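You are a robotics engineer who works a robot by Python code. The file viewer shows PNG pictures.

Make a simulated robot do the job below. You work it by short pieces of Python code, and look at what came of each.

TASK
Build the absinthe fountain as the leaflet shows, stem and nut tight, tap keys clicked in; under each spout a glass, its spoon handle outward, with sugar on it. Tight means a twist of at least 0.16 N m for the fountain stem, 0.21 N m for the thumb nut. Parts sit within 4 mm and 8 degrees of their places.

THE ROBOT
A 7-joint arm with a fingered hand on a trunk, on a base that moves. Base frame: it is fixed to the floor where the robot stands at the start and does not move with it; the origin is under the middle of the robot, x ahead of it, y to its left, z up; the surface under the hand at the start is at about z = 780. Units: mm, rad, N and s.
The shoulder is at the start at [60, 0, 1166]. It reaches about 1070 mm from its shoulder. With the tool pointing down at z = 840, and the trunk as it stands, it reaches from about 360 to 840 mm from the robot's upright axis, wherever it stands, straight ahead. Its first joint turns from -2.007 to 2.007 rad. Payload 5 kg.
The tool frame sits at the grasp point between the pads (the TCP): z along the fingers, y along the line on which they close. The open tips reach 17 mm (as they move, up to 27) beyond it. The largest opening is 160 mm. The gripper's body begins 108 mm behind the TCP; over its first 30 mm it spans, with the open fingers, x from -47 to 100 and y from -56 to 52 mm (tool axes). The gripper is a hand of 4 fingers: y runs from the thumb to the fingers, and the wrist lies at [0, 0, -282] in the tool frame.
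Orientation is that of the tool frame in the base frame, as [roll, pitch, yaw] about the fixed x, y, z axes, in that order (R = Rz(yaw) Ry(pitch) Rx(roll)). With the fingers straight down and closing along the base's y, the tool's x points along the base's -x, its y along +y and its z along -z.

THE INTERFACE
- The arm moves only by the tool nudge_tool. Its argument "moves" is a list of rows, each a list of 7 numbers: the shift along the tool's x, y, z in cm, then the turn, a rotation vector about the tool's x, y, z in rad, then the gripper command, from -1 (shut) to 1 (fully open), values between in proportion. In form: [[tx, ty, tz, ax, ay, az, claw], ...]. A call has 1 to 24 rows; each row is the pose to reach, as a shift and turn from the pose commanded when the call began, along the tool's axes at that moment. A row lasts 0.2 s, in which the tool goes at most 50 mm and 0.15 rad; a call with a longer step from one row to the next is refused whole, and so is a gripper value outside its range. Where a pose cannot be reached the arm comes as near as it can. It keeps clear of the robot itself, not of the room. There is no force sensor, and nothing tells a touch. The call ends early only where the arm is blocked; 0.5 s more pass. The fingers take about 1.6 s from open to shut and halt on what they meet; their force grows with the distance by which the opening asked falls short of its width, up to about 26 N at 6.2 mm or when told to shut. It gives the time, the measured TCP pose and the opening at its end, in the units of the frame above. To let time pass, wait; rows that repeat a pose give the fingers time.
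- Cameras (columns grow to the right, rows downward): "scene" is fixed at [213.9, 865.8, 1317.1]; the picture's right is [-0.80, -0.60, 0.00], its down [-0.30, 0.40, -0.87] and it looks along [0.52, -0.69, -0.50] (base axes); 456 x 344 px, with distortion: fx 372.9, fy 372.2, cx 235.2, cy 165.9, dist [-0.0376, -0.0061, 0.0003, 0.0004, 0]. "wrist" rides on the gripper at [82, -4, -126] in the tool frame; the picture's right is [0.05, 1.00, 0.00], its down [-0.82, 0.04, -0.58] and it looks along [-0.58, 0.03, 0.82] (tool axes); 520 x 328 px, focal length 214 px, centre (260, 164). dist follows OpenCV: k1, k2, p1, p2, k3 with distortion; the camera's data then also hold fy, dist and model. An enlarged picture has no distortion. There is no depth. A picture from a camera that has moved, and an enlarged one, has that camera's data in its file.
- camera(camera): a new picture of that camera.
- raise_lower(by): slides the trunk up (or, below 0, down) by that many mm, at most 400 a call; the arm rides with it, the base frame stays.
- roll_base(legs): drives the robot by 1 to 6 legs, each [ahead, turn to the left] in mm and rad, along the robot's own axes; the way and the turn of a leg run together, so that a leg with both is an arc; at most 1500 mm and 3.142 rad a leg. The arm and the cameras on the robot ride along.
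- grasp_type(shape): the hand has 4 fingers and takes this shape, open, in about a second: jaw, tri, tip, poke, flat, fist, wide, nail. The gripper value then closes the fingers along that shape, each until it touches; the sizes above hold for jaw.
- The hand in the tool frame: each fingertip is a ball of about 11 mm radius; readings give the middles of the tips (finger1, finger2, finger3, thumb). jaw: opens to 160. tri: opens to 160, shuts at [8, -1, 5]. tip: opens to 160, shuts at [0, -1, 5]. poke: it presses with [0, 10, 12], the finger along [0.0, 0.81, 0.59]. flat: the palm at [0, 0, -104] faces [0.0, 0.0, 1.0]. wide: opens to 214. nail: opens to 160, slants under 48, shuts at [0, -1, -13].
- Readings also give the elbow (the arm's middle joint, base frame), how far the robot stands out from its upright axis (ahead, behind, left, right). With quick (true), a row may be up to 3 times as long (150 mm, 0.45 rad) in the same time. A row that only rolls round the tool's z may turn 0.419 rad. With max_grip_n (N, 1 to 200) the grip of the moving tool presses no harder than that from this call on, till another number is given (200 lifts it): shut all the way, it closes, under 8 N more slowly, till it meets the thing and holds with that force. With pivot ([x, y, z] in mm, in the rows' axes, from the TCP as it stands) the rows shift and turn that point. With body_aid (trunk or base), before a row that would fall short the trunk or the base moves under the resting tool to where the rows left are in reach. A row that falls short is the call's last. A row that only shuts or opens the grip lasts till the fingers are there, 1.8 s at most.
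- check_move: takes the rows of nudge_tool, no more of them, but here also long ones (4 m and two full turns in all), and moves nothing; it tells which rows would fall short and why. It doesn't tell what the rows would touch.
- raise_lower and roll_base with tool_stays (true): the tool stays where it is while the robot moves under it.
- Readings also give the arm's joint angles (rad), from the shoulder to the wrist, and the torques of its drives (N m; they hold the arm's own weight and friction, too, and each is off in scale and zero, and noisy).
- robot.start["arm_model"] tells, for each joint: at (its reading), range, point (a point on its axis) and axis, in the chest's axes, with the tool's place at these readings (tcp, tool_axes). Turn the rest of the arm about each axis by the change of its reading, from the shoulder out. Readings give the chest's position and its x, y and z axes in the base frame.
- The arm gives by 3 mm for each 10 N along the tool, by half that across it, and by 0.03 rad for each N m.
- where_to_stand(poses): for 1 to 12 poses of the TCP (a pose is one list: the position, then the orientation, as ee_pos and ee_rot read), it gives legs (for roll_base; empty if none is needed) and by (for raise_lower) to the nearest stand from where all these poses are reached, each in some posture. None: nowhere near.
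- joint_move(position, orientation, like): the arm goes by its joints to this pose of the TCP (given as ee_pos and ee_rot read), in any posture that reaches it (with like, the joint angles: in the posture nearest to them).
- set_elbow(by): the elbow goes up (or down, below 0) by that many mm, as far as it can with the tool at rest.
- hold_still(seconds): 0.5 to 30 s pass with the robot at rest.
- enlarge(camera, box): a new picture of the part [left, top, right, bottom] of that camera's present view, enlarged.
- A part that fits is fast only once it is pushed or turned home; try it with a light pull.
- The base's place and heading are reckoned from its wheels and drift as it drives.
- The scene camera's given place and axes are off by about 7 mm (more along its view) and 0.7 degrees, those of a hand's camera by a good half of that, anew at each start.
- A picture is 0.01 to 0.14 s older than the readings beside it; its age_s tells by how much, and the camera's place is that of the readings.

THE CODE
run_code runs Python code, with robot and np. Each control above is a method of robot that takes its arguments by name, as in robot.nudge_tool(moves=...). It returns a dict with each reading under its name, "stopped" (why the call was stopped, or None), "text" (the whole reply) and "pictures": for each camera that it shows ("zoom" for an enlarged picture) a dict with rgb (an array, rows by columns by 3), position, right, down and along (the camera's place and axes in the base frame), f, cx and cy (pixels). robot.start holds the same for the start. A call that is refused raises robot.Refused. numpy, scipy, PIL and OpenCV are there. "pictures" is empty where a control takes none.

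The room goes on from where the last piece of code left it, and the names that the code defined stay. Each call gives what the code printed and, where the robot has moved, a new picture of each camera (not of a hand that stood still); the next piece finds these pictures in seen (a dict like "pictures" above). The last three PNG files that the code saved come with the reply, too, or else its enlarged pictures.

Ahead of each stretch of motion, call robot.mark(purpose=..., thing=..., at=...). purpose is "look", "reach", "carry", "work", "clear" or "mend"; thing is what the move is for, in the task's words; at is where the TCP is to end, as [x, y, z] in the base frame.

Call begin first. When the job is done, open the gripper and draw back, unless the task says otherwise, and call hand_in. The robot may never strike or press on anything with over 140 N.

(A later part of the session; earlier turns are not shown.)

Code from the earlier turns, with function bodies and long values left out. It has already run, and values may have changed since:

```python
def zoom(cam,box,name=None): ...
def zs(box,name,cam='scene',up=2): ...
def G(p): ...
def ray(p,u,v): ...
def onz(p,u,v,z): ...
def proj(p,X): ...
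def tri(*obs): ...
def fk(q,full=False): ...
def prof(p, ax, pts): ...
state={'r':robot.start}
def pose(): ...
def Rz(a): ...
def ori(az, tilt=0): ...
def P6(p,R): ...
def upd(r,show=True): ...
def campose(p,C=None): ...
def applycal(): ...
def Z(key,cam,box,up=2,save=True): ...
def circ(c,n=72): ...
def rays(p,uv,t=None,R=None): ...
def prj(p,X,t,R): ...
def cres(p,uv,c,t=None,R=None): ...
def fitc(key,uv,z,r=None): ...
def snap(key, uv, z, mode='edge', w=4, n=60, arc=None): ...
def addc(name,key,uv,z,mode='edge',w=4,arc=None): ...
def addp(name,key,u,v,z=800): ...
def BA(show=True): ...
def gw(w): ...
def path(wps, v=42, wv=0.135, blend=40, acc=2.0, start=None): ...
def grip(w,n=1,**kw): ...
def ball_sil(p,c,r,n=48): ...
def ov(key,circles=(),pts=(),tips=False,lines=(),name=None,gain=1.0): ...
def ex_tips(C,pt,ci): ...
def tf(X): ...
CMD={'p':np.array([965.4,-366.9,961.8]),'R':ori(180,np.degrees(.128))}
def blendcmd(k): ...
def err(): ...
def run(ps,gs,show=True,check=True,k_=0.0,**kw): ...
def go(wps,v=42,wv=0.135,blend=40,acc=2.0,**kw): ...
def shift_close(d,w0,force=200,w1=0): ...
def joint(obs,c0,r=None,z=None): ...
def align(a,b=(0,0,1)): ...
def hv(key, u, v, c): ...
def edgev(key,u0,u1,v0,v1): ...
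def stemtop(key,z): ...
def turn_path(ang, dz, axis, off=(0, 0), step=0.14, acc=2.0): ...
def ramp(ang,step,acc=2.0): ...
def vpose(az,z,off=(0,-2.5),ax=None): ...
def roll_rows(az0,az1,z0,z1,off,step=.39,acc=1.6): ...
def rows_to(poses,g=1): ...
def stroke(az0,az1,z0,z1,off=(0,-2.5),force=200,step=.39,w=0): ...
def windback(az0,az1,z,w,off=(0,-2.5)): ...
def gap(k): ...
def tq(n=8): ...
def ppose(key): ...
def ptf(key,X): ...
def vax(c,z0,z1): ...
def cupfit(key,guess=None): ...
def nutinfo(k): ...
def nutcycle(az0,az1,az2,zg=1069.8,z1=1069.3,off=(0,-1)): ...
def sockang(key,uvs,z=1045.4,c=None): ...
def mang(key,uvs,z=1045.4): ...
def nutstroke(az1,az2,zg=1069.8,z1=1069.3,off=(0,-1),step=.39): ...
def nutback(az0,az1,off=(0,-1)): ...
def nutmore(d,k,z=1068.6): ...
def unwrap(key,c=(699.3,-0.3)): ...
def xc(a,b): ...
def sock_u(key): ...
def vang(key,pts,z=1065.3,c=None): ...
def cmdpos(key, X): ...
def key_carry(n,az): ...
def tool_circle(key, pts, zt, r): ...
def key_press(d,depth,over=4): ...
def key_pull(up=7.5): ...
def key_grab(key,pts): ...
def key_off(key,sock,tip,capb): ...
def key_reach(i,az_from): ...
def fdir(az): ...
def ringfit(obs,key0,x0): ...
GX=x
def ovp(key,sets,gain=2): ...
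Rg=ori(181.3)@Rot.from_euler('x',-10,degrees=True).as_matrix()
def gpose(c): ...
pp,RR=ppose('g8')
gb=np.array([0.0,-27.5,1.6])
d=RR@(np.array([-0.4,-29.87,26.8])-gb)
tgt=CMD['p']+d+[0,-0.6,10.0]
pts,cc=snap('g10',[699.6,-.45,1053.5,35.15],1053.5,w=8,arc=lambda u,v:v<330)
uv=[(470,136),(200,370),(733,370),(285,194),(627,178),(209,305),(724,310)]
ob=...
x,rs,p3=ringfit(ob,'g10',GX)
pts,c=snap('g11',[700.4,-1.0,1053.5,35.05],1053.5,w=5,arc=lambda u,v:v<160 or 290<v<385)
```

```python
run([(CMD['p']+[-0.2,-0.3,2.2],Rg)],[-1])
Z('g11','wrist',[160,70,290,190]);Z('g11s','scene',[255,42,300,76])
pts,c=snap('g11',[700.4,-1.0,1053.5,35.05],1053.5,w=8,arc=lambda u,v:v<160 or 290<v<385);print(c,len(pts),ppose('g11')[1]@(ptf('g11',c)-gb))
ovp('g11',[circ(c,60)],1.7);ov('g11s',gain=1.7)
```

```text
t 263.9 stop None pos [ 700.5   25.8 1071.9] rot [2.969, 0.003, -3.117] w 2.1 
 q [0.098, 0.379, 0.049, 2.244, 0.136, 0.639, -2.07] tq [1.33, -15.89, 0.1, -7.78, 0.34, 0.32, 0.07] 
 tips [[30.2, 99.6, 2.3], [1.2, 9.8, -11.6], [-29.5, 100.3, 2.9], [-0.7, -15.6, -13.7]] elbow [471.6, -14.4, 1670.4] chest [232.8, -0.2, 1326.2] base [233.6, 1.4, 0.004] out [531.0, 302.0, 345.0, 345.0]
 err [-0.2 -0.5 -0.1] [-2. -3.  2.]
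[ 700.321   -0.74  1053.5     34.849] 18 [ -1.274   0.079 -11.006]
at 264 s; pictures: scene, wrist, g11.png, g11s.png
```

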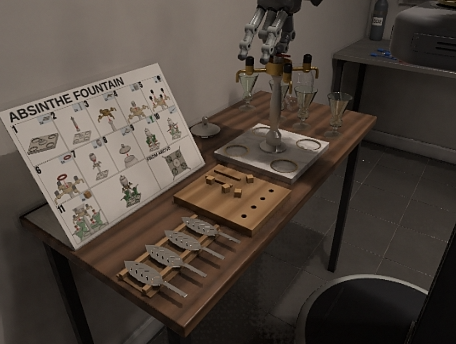

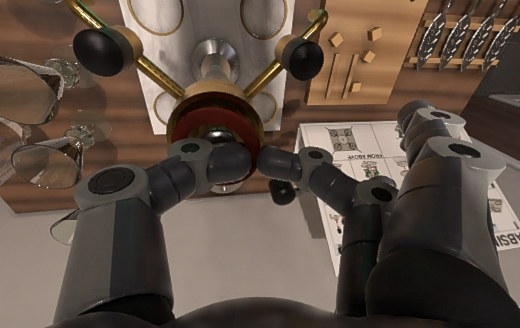

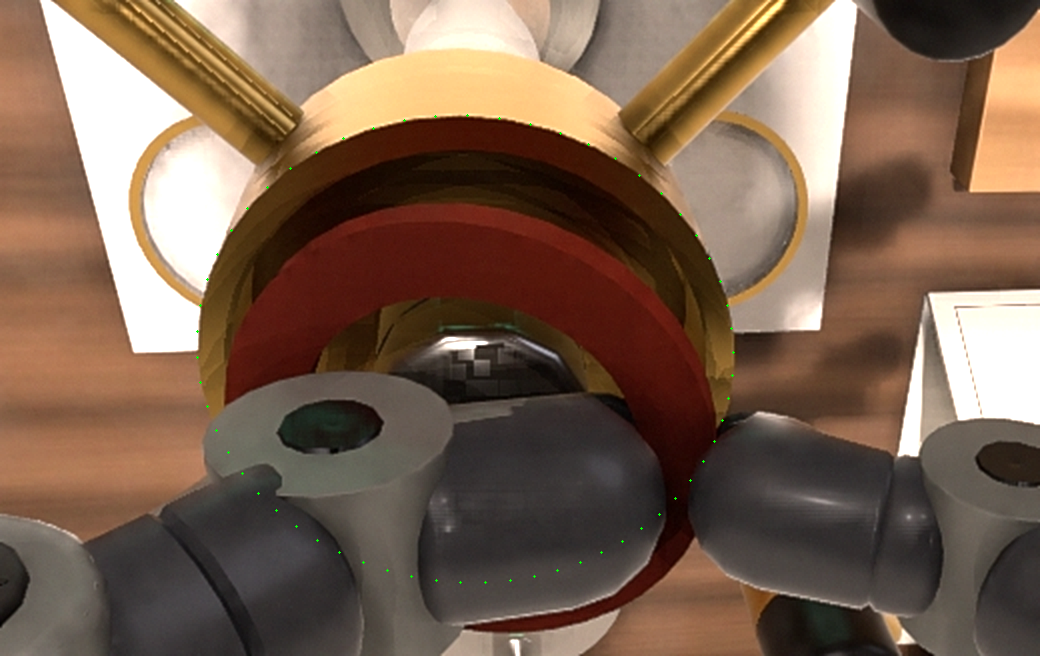

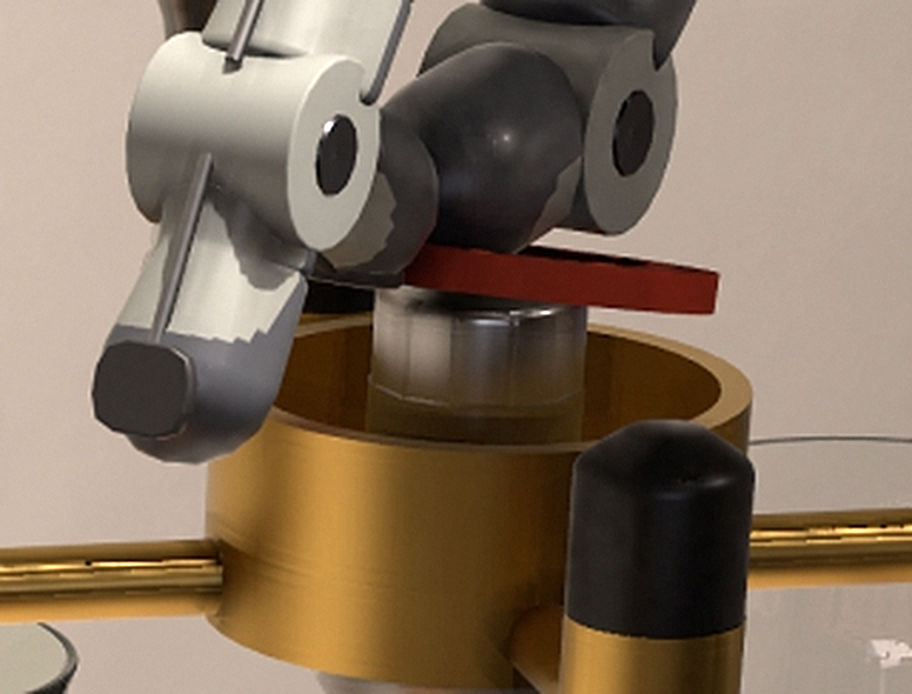

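```python
robot.mark(purpose='clear',thing='red gasket',at=[700.5,26,1072])
grip(15)
Z('g12','wrist',[160,70,290,190]);Z('g12s','scene',[255,42,300,76]);ov('g12',gain=2);ov('g12s',gain=1.7)
```

```text
t 265.5 stop None pos [ 700.3   26.1 1072.4] rot [2.968, 0.003, -3.117] w 16.7 
 q [0.098, 0.379, 0.051, 2.244, 0.136, 0.639, -2.072] tq [-0.44, -17.2, -0.27, -7.28, 0.02, 0.02, 0.13] 
 tips [[30.3, 124.1, -13.9], [0.5, 17.3, -12.1], [-30.6, 124.0, -14.8], [-0.1, -23.5, -14.0]] elbow [471.6, -14.4, 1670.4] chest [232.5, 0.0, 1326.3] base [233.6, 1.4, 0.004] out [531.0, 302.0, 345.0, 345.0]
at 265 s; pictures: scene, wrist, g12.png, g12s.png
```

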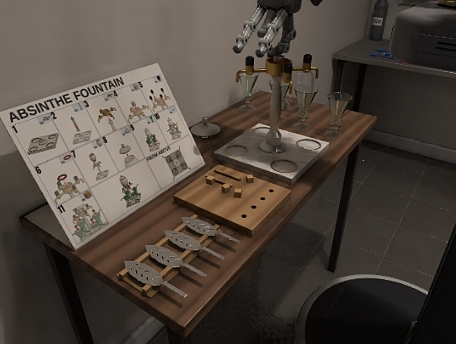

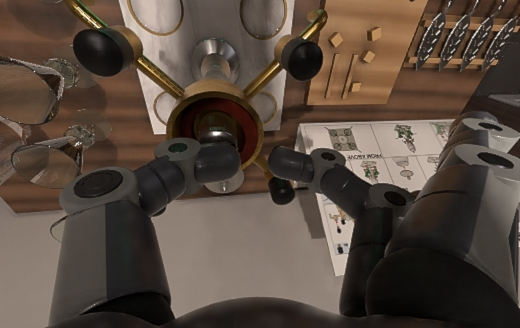

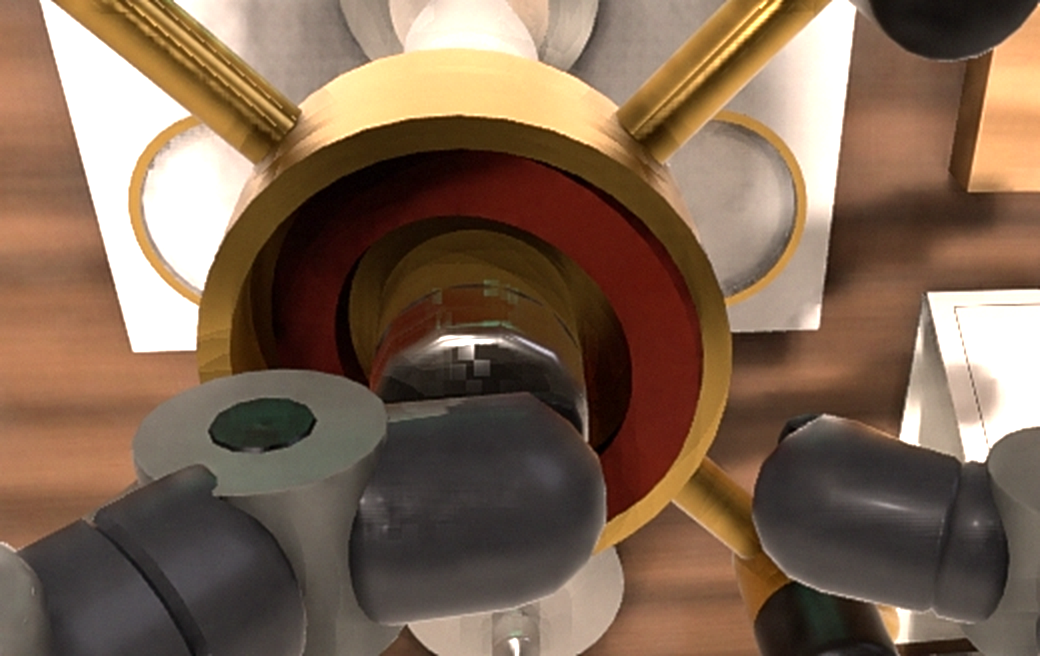

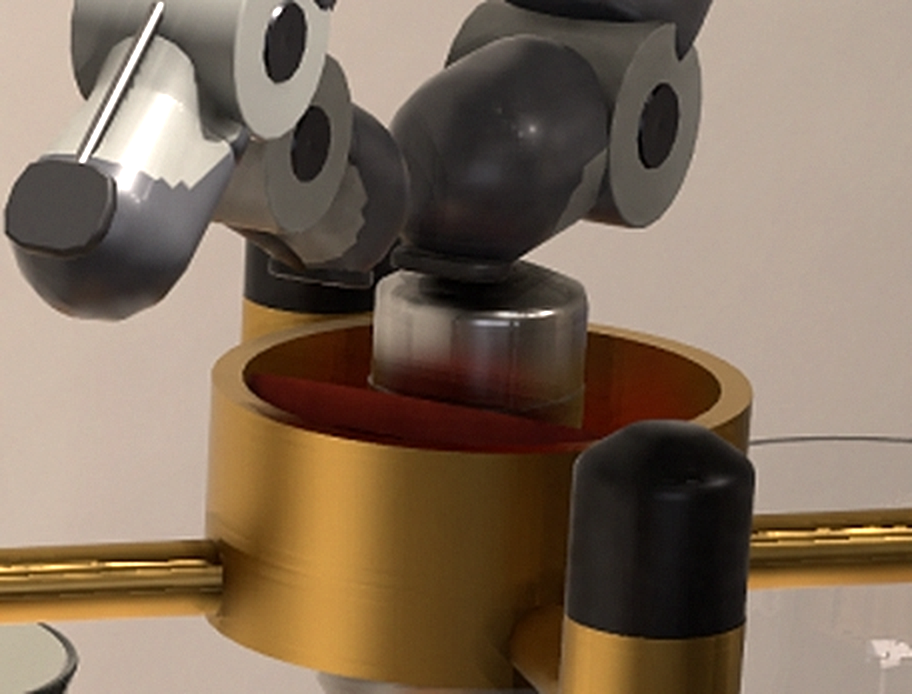

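```python
JC=np.array([819.8,-364.1])
robot.mark(purpose='reach',thing='glass jar',at=[*JC,1010])
go([([700.5,22,1122],Rg,18),([775,-200,1115],ori(130),110),([*JC,1010],ori(92),160)],v=45,blend=45)
r=upd(robot.grasp_type(shape='jaw'));state['g']=1.0
Z('j1','wrist',[170,30,350,200]);Z('j1s','scene',[270,55,346,135]);ov('j1',circles=[(*JC,939,45)],gain=1.6);ov('j1s',circles=[(*JC,939,45)],gain=1.6)
```

```text
t 269.1 stop None pos [ 820.1 -364.  1006.9] rot [3.136, -0.004, 1.608] w 159.0 
 q [0.351, 0.942, -0.389, 1.435, 0.166, 0.988, -1.183] tq [-0.37, -28.96, -4.71, -10.26, 0.01, -0.14, 0.03] 
 tips [[30.0, 125.3, -15.2], [0.2, 90.4, 6.0], [-30.0, 123.3, -15.5], [0.7, -91.8, 5.3]] elbow [599.4, -130.1, 1522.1] chest [232.5, -0.3, 1326.5] base [233.6, 1.4, 0.004] out [727.0, 302.0, 345.0, 424.0]
 err [ 0.3  0.1 -3.1] [ 4. -5.  2.]
t 270.0 stop None pos [ 820.2 -364.2 1007.1] rot [3.136, -0.004, 1.61] w 159.3 
 q [0.351, 0.942, -0.389, 1.435, 0.166, 0.986, -1.183] tq [-0.57, -28.51, -4.78, -9.43, 0.1, -0.03, 0.06] 
 tips [[29.6, 90.3, 6.2], [0.2, 90.4, 6.0], [-28.8, 91.2, 5.5], [-0.4, -92.9, 4.0]] elbow [599.4, -130.1, 1522.1] chest [232.6, -0.3, 1326.5] base [233.6, 1.4, 0.004] out [692.0, 302.0, 345.0, 424.0]
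at 270 s; pictures: scene, wrist, j1.png, j1s.png
```

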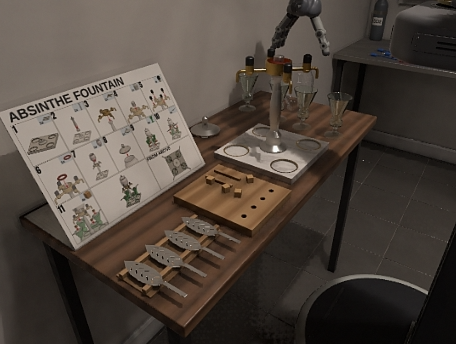

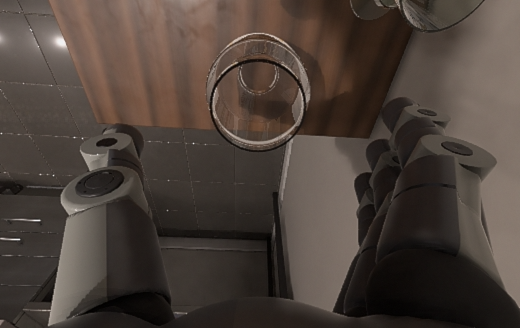

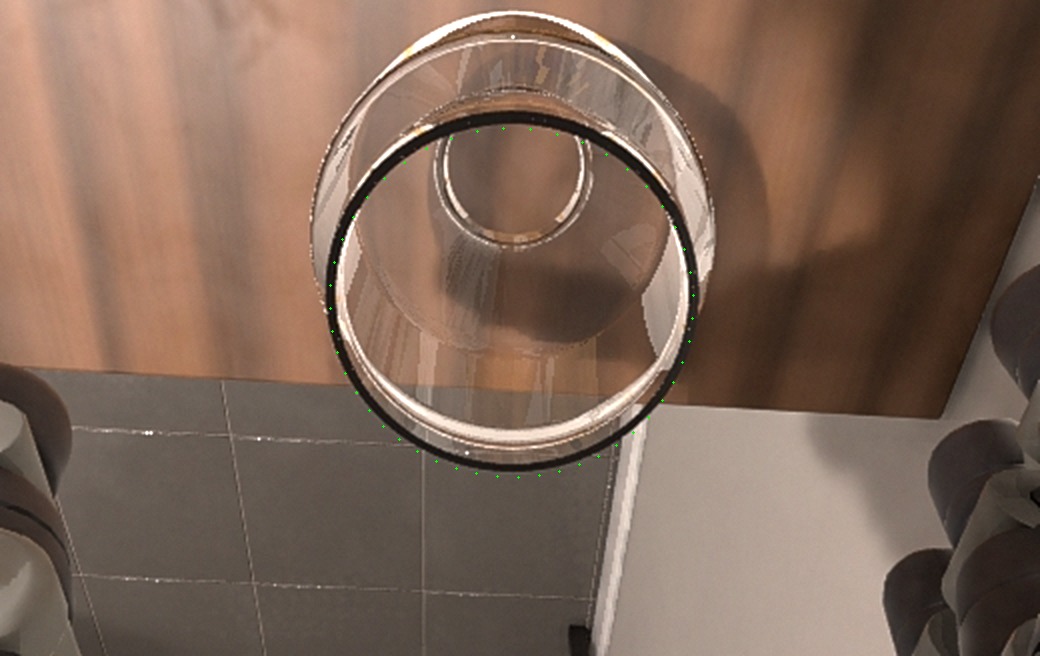

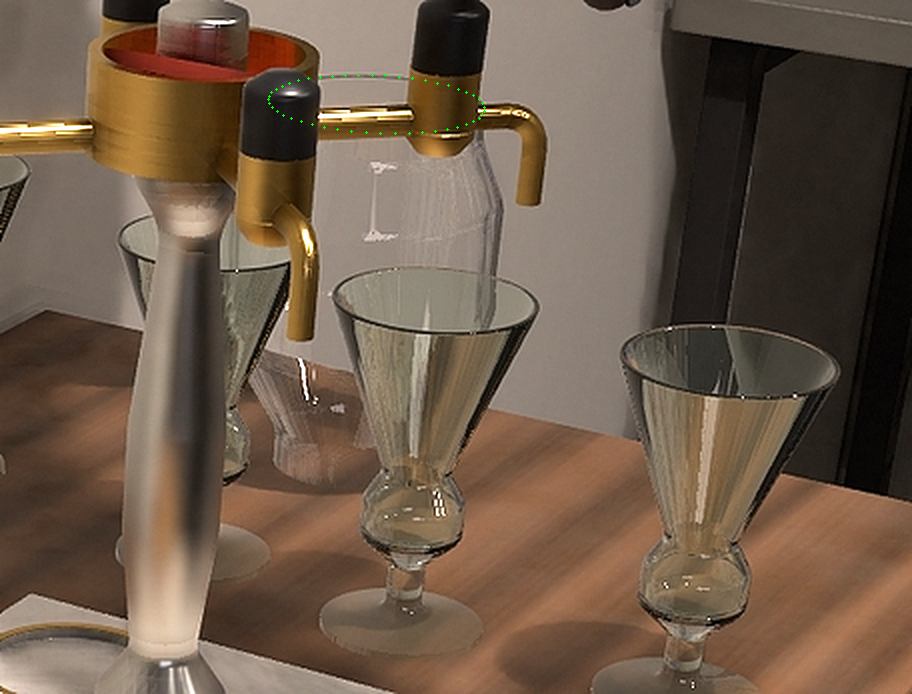

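```python
pts,c=snap('j1',[(330,290),(513,117),(694,290),(513,467),(380,175),(645,175),(385,415),(640,415)],939,mode='dark',w=6);print('rim',c,cmdpos('j1',c))
print('neck bottom',fitc('j1',[(434,175),(594,175),(515,248),(455,226),(573,226)],779))
print('neck inner',fitc('j1',[(443,175),(586,175),(515,244),(462,221),(567,221)],779))
JC=c[:2]
print(prof('j1s',JC,[(503,208),(485,140),(497,275),(276,465),(272,425),(250,360)]))
print(prof('j1',JC,[(310,240),(717,235)]))
for z in(900,880,860,840,820): print(z,fitc('j1',[(513,11),(410,50),(340,135),(310,240),(717,235),(690,140),(620,52)],z))
ov('j1s',circles=[(*JC,939,45),(*JC,895,55),(*JC,779,29),(*JC,840,52)],gain=1.6)
```

```text
rim [ 819.458 -360.969  939.      44.774] [ 819.692 -362.249  939.812]
neck bottom [ 820.227 -362.94   779.      32.845]
neck inner [ 820.476 -363.486  779.      29.294]
[(-57.9, 899.1), (-47.4, 927.3), (-58.6, 870.0), (28.5, 776.8), (31.6, 795.4), (43.4, 825.0)]
[(-47.9, 980.8), (49.3, 981.4)]
900 [ 819.812 -359.085  900.      57.288]
880 [ 820.405 -365.405  880.      62.168]
860 [ 820.997 -371.726  860.      67.047]
840 [ 821.59  -378.046  840.      71.927]
820 [ 822.182 -384.367  820.      76.806]
at 270 s; pictures: j1s.png
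```

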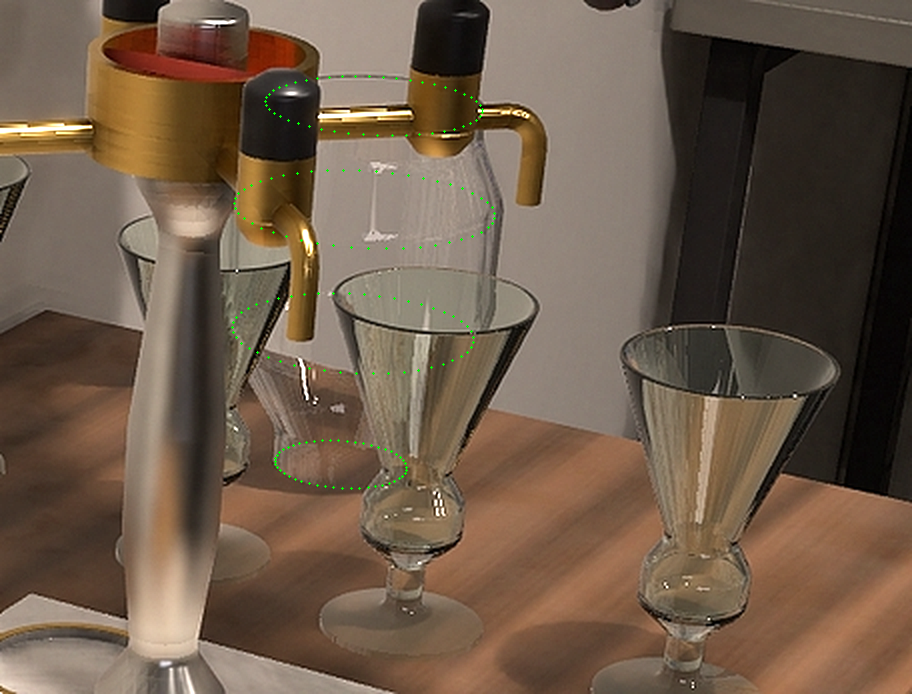

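```python
pj=np.array([820.7,-362.2,890.])
robot.mark(purpose='reach',thing='glass jar',at=pj.tolist())
go([(pj+[0,0,50],ori(92),150),(pj,ori(92),134)],v=35,blend=10)
Z('j2','wrist',[130,10,390,250]);ov('j2',circles=[(*JC,939,45),(*JC,899,58),(*JC,779,30)],tips=True,gain=1.5)
pts,c=snap('j2',[*JC,939,45],939,mode='dark',w=14);print('rim',c,ptf('j2',c))
```

```text
t 271.7 stop None pos [ 820.8 -361.1  888.3] rot [3.136, -0.004, 1.61] w 135.8 
 q [0.382, 1.161, -0.337, 1.354, 0.278, 0.824, -1.164] tq [0.22, -30.82, -4.13, -8.62, 0.13, -0.1, 0.16] 
 tips [[29.9, 77.3, 7.2], [0.6, 77.0, 6.9], [-30.7, 77.1, 6.6], [-0.2, -79.9, 4.6]] elbow [630.7, -154.5, 1446.5] chest [232.7, -0.4, 1326.6] base [233.6, 1.4, 0.004] out [685.0, 302.0, 345.0, 423.0]
 err [ 0.1  1.1 -1.7] [ 4. -5.  4.]
rim [ 820.517 -363.284  939.      45.498] [ -1.57   -1.641 -49.284]
at 272 s; pictures: scene, wrist, j2.png
```

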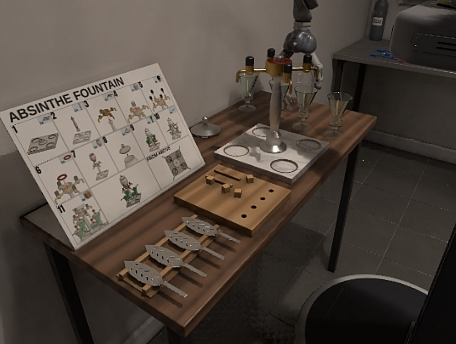

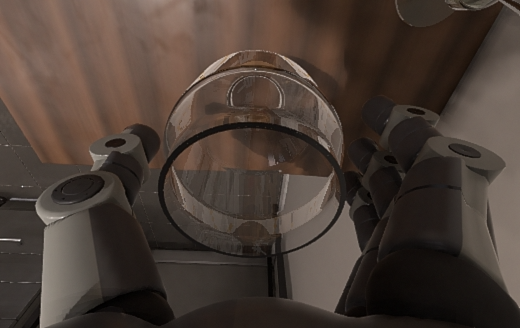

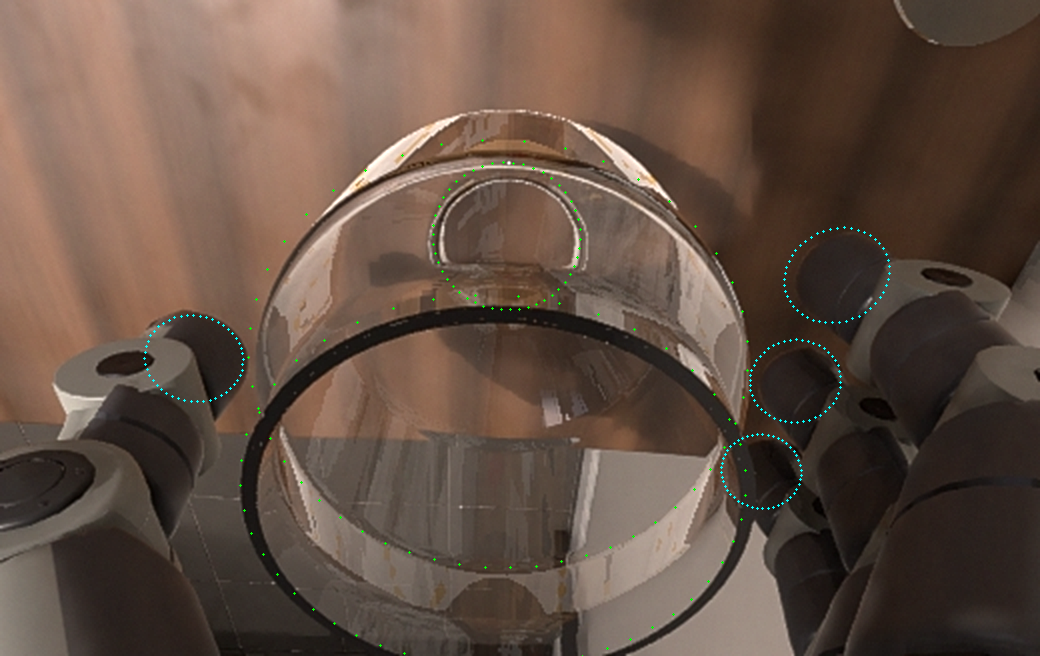

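```python
shift_close([0,-1.0,0],126,force=20,w1=90)
Z('j3','wrist',[130,10,390,270]);ov('j3',tips=True,gain=1.5)
pts,c=snap('j3',[820.3,-362.8,939,45.2],939,mode='dark',w=14);print('rim',c,ptf('j3',c))
```

```text
t 273.0 stop None pos [ 821.7 -363.3  888.2] rot [3.136, -0.004, 1.61] w 101.0 
 q [0.386, 1.161, -0.337, 1.353, 0.278, 0.824, -1.166] tq [0.37, -29.91, -4.82, -8.6, 0.06, -0.01, -0.01] 
 tips [[29.5, 57.0, 5.8], [-0.2, 64.6, 6.0], [-30.9, 57.7, 5.4], [0.4, -67.8, 4.7]] elbow [628.6, -154.7, 1448.8] chest [232.6, -0.4, 1326.5] base [233.6, 1.4, 0.004] out [680.0, 302.0, 345.0, 424.0]
 err [ 1.  -0.1 -1.8] [ 4. -5.  4.]
rim [ 819.373 -363.163  939.      45.143] [ -0.267  -1.144 -49.677]
at 273 s; pictures: scene, wrist, j3.png
```

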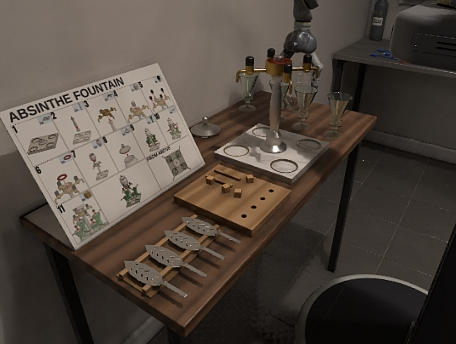

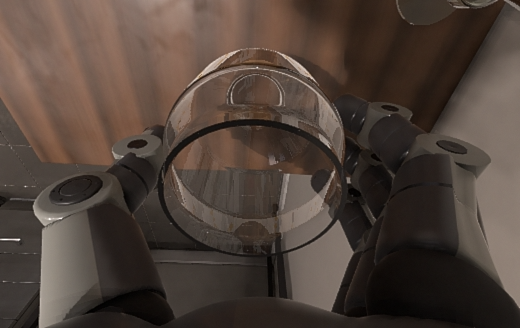

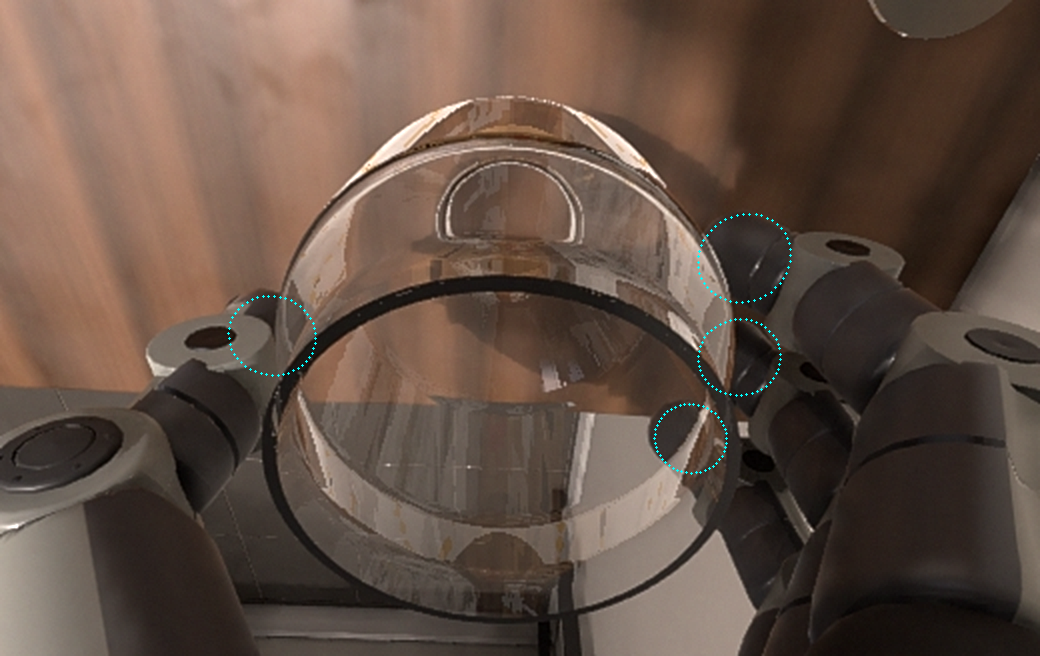

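```python
robot.mark(purpose='carry',thing='glass jar',at=[700,0,1152])
p0=CMD['p'].copy();R=CMD['R']
run([(p0+[0,0,z],R) for z in(5,16,28)],[state['g']]*3)
Z('j4','wrist',[130,10,390,270]);ov('j4',tips=True,gain=1.5)
pts,c=snap('j4',[819.4,-363.2,967,45.2],967,mode='dark',w=14);c=fitc('j4',pts,967,r=45.15);print('rim',c,ptf('j4',c))
```

```text
t 274.1 stop None pos [ 821.4 -361.7  916.5] rot [3.136, -0.004, 1.61] w 97.0 
 q [0.377, 1.105, -0.346, 1.384, 0.257, 0.85, -1.168] tq [-0.54, -30.83, -5.22, -10.48, -0.08, 0.08, 0.09] 
 tips [[30.0, 55.6, 6.2], [0.6, 63.3, 6.3], [-29.9, 55.2, 7.6], [0.3, -68.6, 3.8]] elbow [624.4, -146.7, 1466.5] chest [233.0, -0.6, 1326.5] base [233.6, 1.4, 0.004] out [679.0, 302.0, 345.0, 423.0]
 err [ 0.7  1.5 -1.5] [ 4. -5.  4.]
rim [ 819.684 -362.015  965.594   45.15 ] [ -0.323  -1.492 -49.771]
at 274 s; pictures: scene, wrist, j4.png
```

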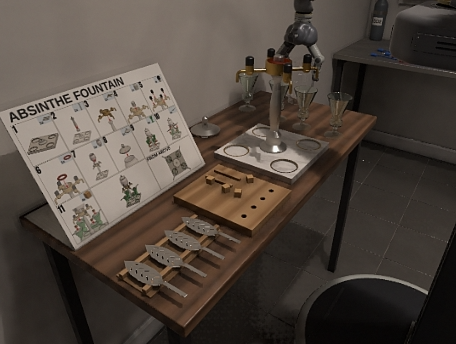

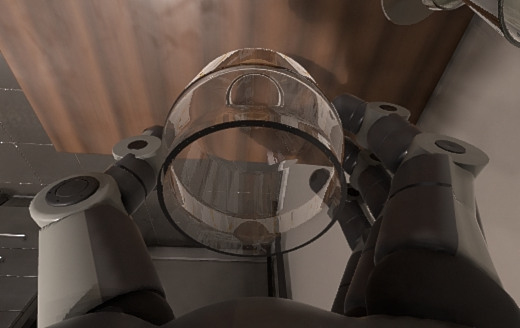

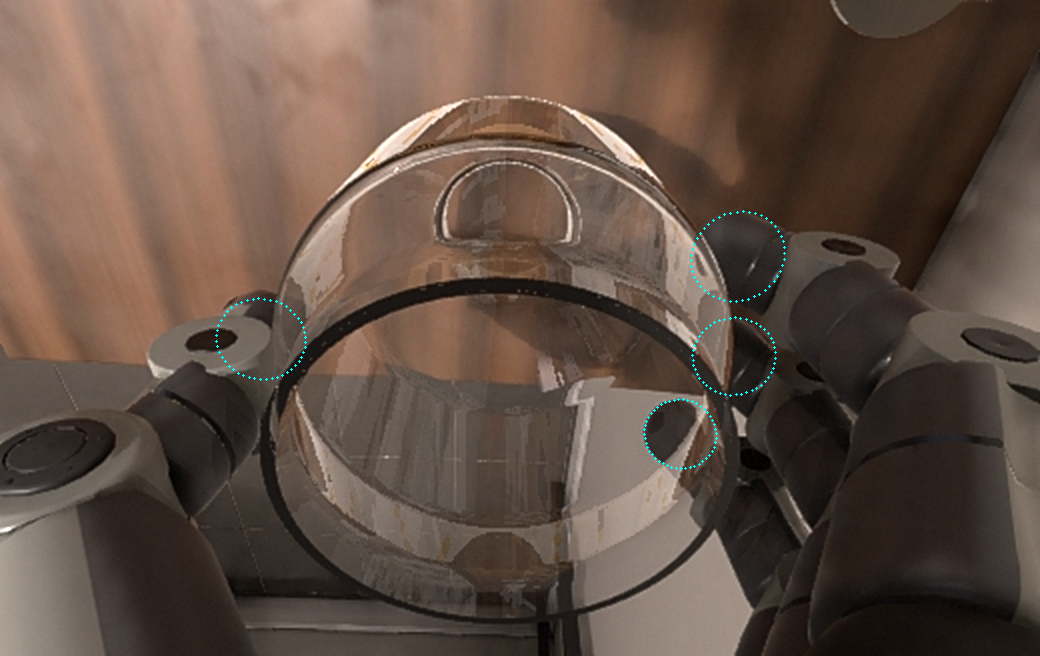

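```python
Rj=ori(190);jb=np.array([-0.3,-2.0,110.3])
def jpose(c): return np.array(c,float)-Rj@jb
go([([820,-358,1090],ori(100),None),([765,-175,1222],ori(150),None),(jpose([700.1,-6,1100]),Rj,None),(jpose([700.1,-.8,1073]),Rj,None)],v=40,wv=0.12,blend=60)
Z('j5','wrist',[200,30,320,130]);Z('j5s','scene',[235,5,315,80])
ov('j5',circles=[(700.1,-.8,1053.5,35.15)],gain=1.5);ov('j5s',circles=[(700.1,-.8,1053.5,35.15)],gain=1.5)
```

```text
t 278.6 stop None pos [ 700.2    1.5 1184.3] rot [-3.142, -0.001, -2.966] w 96.9 
 q [-0.016, 0.136, -0.009, 2.185, -0.251, 0.96, -1.997] tq [-0.21, -15.32, -0.68, -11.72, 0.02, 0.06, -0.01] 
 tips [[30.0, 55.6, 6.2], [0.6, 63.3, 6.3], [-29.9, 55.2, 7.6], [0.3, -68.6, 3.8]] elbow [384.3, -1.0, 1703.4] chest [232.6, -0.1, 1326.1] base [233.6, 1.4, 0.004] out [521.0, 302.0, 345.0, 345.0]
 err [0.7 0.4 1. ] [0. 1. 1.]
at 279 s; pictures: scene, wrist, j5.png, j5s.png
```

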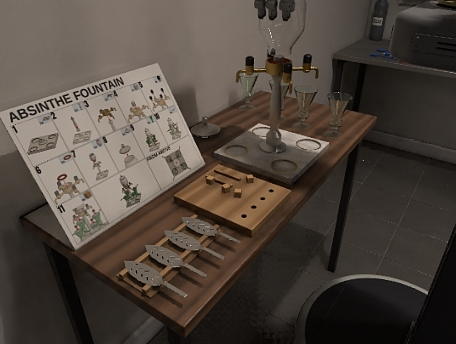

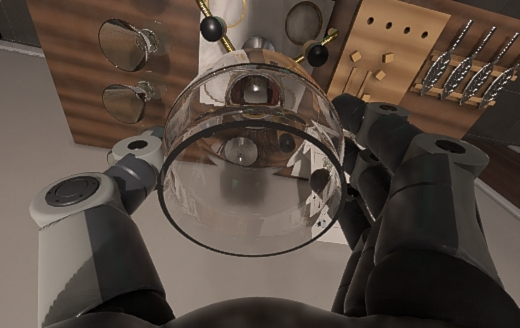

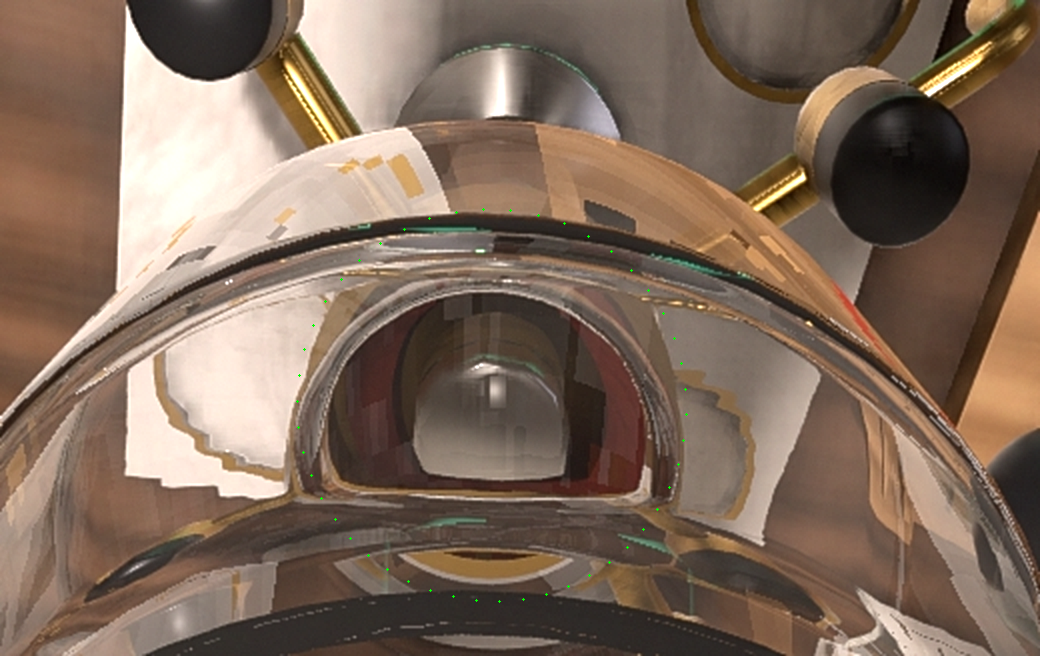

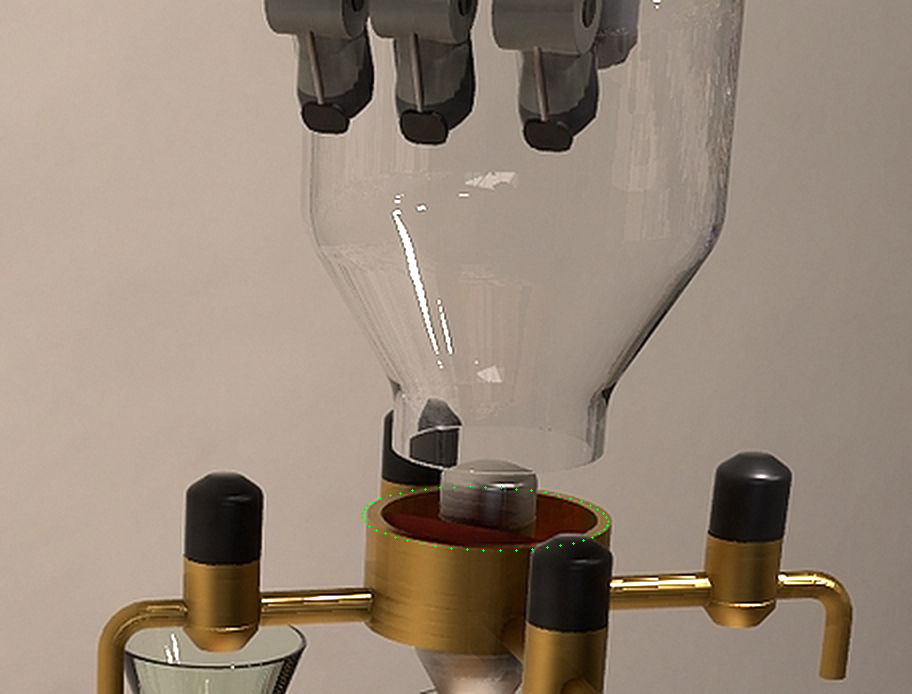

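```python
Z('j6s','scene',[258,42,298,72]);ov('j6s',gain=1.7)
Z('j6','wrist',[220,60,295,115]);ov('j6',gain=1.7)
Z('j7','wrist',[130,10,390,270])
pts,c=snap('j7',[700.1,-0.5,1234,45.2],1234,mode='dark',w=14);c=fitc('j7',pts,1234,r=45.15);print('rim',c,ptf('j7',c))
```

```text
rim [ 700.109   -0.447 1232.854   45.15 ] [ -0.707  -2.163 -49.657]
at 279 s; pictures: j6s.png, j6.png, j7.png
```

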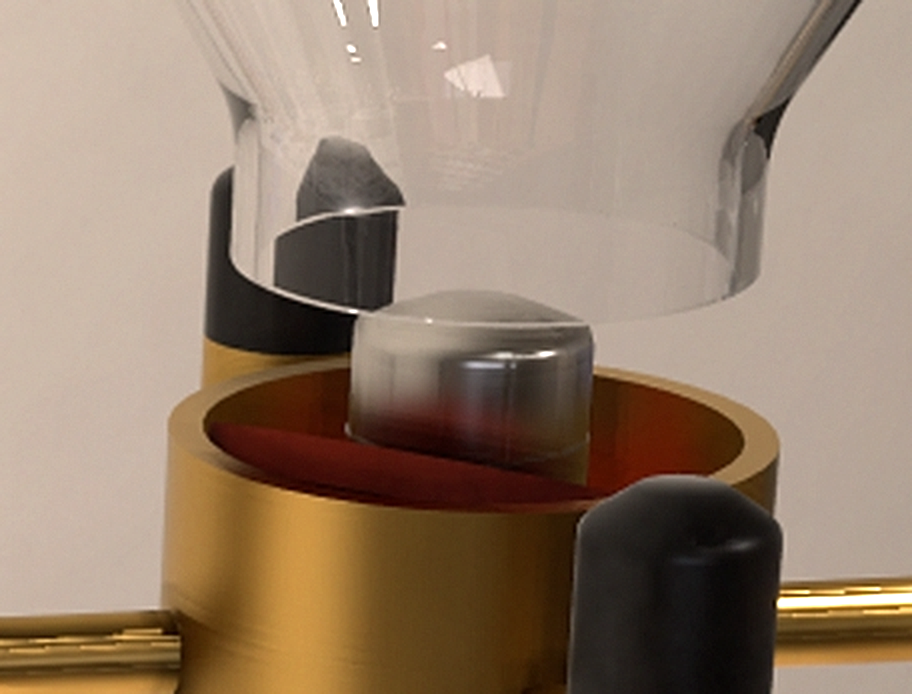

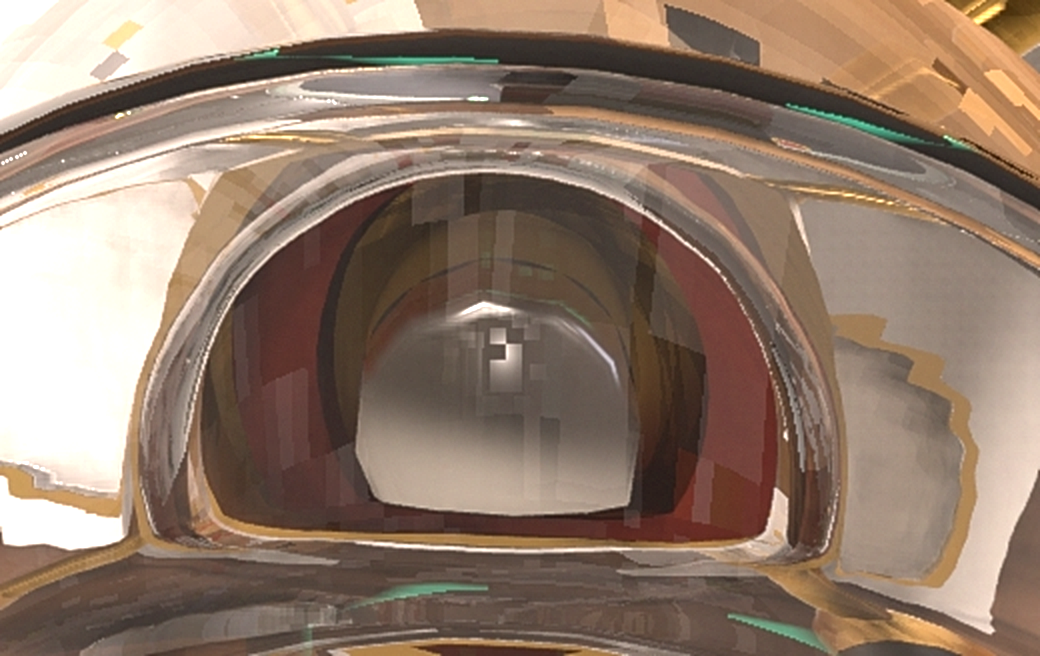

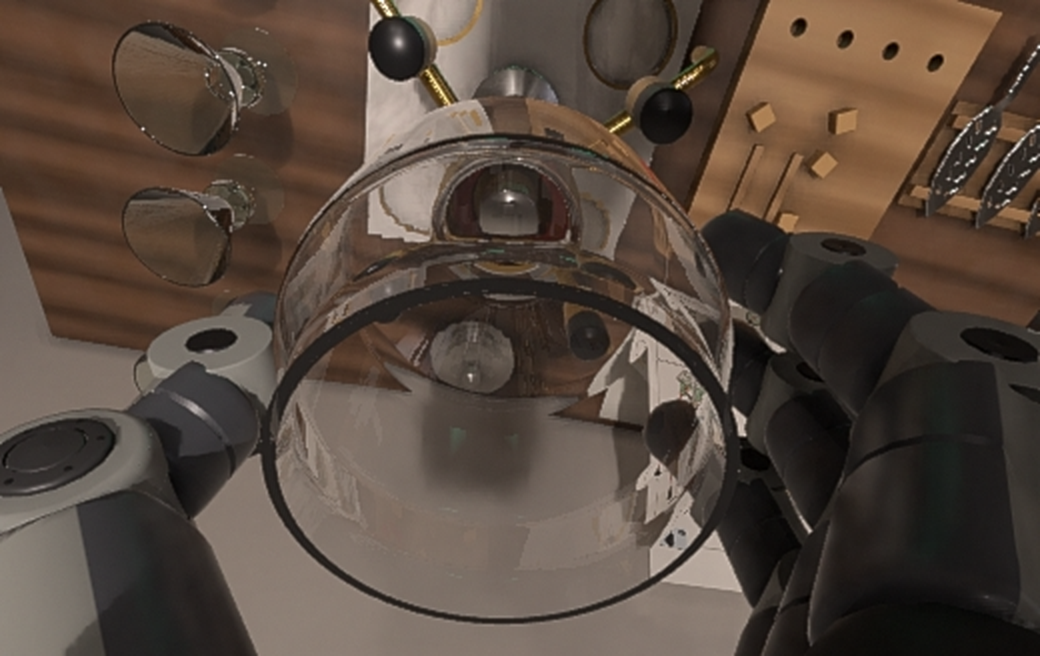

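```python
p0=CMD['p'].copy();g=state['g']
run([(p0+d,Rj) for d in([1.2,.5,-5],[1.7,.65,-12],[1.7,.65,-16.5])],[g]*3)
Z('j8s','scene',[258,42,298,72]);ov('j8s',gain=1.7)
Z('j8','wrist',[220,60,295,115]);ov('j8',gain=1.7)
```

```text
t 279.6 stop None pos [ 701.5    3.3 1166.4] rot [3.14, -0.001, -2.967] w 96.7 
 q [-0.016, 0.168, -0.007, 2.196, -0.236, 0.908, -1.979] tq [0.61, -15.65, -0.63, -10.51, 0.28, 0.05, -0.06] 
 tips [[30.0, 55.6, 6.2], [0.6, 63.3, 6.3], [-30.2, 55.6, 5.6], [0.3, -68.6, 3.8]] elbow [395.9, 0.6, 1702.4] chest [232.7, -0.1, 1326.1] base [233.6, 1.4, 0.004] out [523.0, 302.0, 345.0, 345.0]
 err [ 0.3  1.5 -0.4] [1. 1. 0.]
at 280 s; pictures: scene, wrist, j8s.png, j8.png
```

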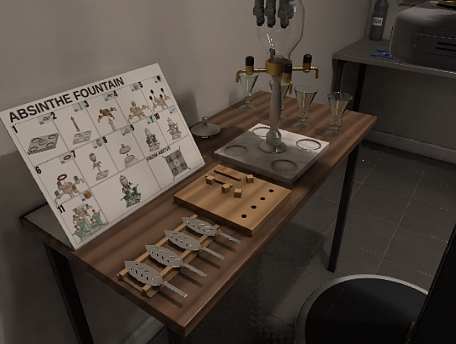

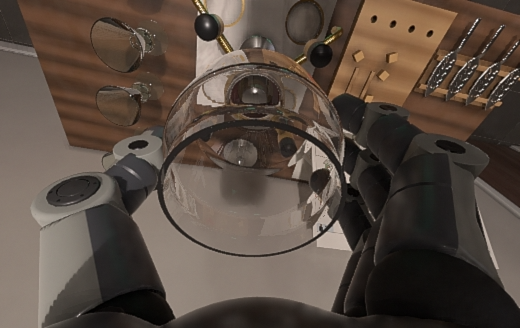

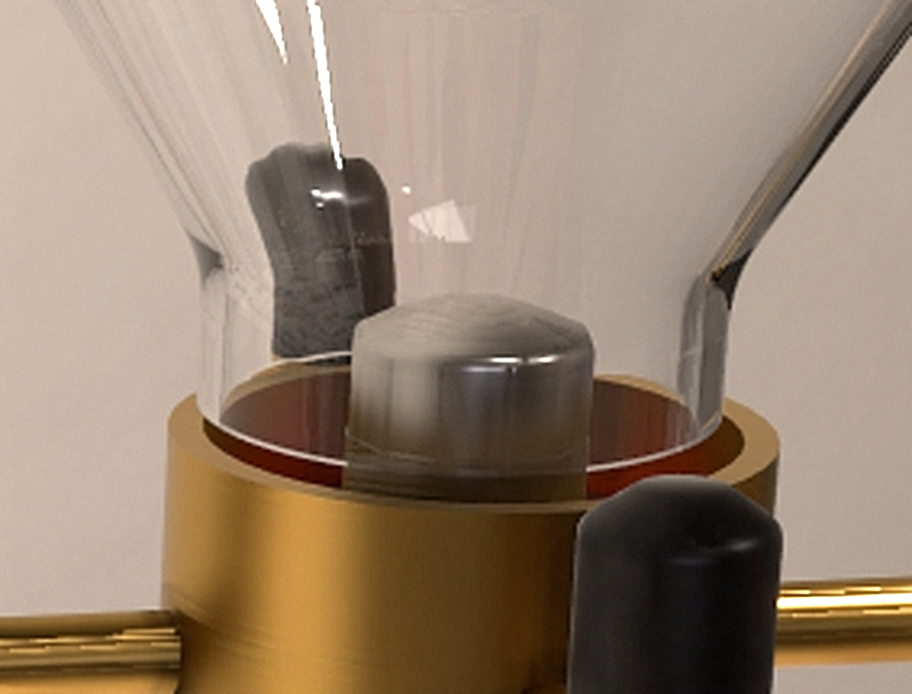

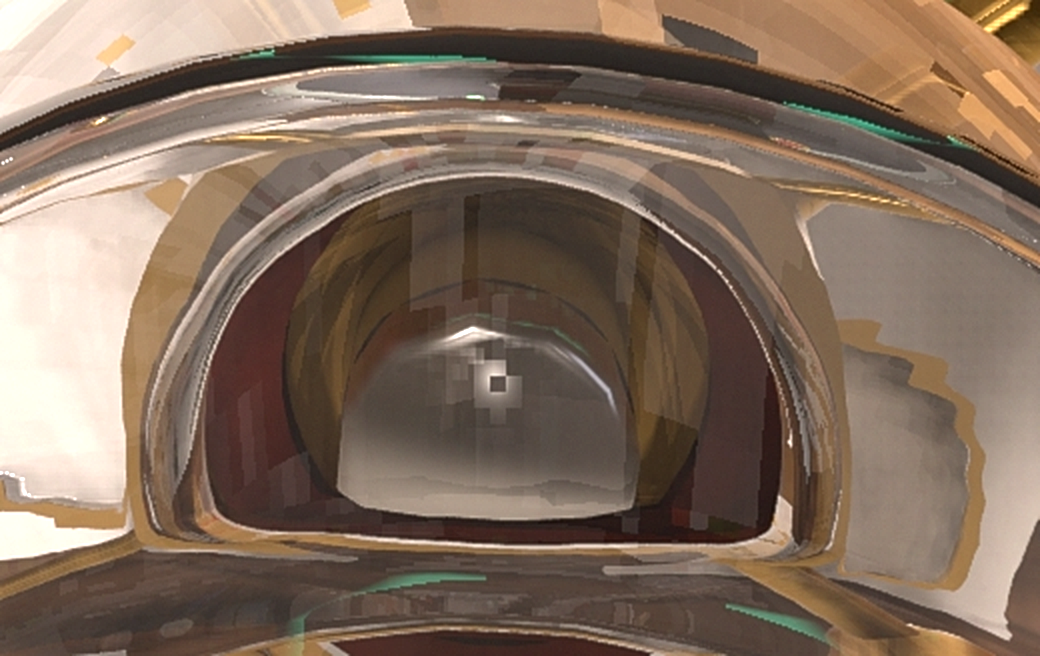

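```python
p0=CMD['p'].copy()
run([(p0+d,Rj) for d in([-1.1,-.9,-0.5],[-1.1,-.9,-2.5],[-1.1,-.9,-5])],[g]*3)
Z('j8s','scene',[258,42,298,72]);ov('j8s',gain=1.7)
Z('j8','wrist',[220,60,295,115]);ov('j8',gain=1.7)
```

```text
t 280.6 stop None pos [ 699.9    0.5 1161.2] rot [3.14, -0.001, -2.967] w 96.7 
 q [-0.012, 0.176, -0.009, 2.201, -0.229, 0.89, -1.979] tq [-0.31, -16.05, -0.27, -10.54, 0.0, -0.02, 0.21] 
 tips [[30.0, 55.6, 6.2], [0.6, 63.3, 6.3], [-30.2, 55.6, 5.6], [0.3, -68.6, 3.8]] elbow [399.1, -0.6, 1699.6] chest [233.0, -0.1, 1326.1] base [233.6, 1.4, 0.004] out [523.0, 302.0, 345.0, 345.0]
 err [-0.2 -0.4 -0.6] [1. 1. 0.]
at 281 s; pictures: scene, wrist, j8s.png, j8.png
```

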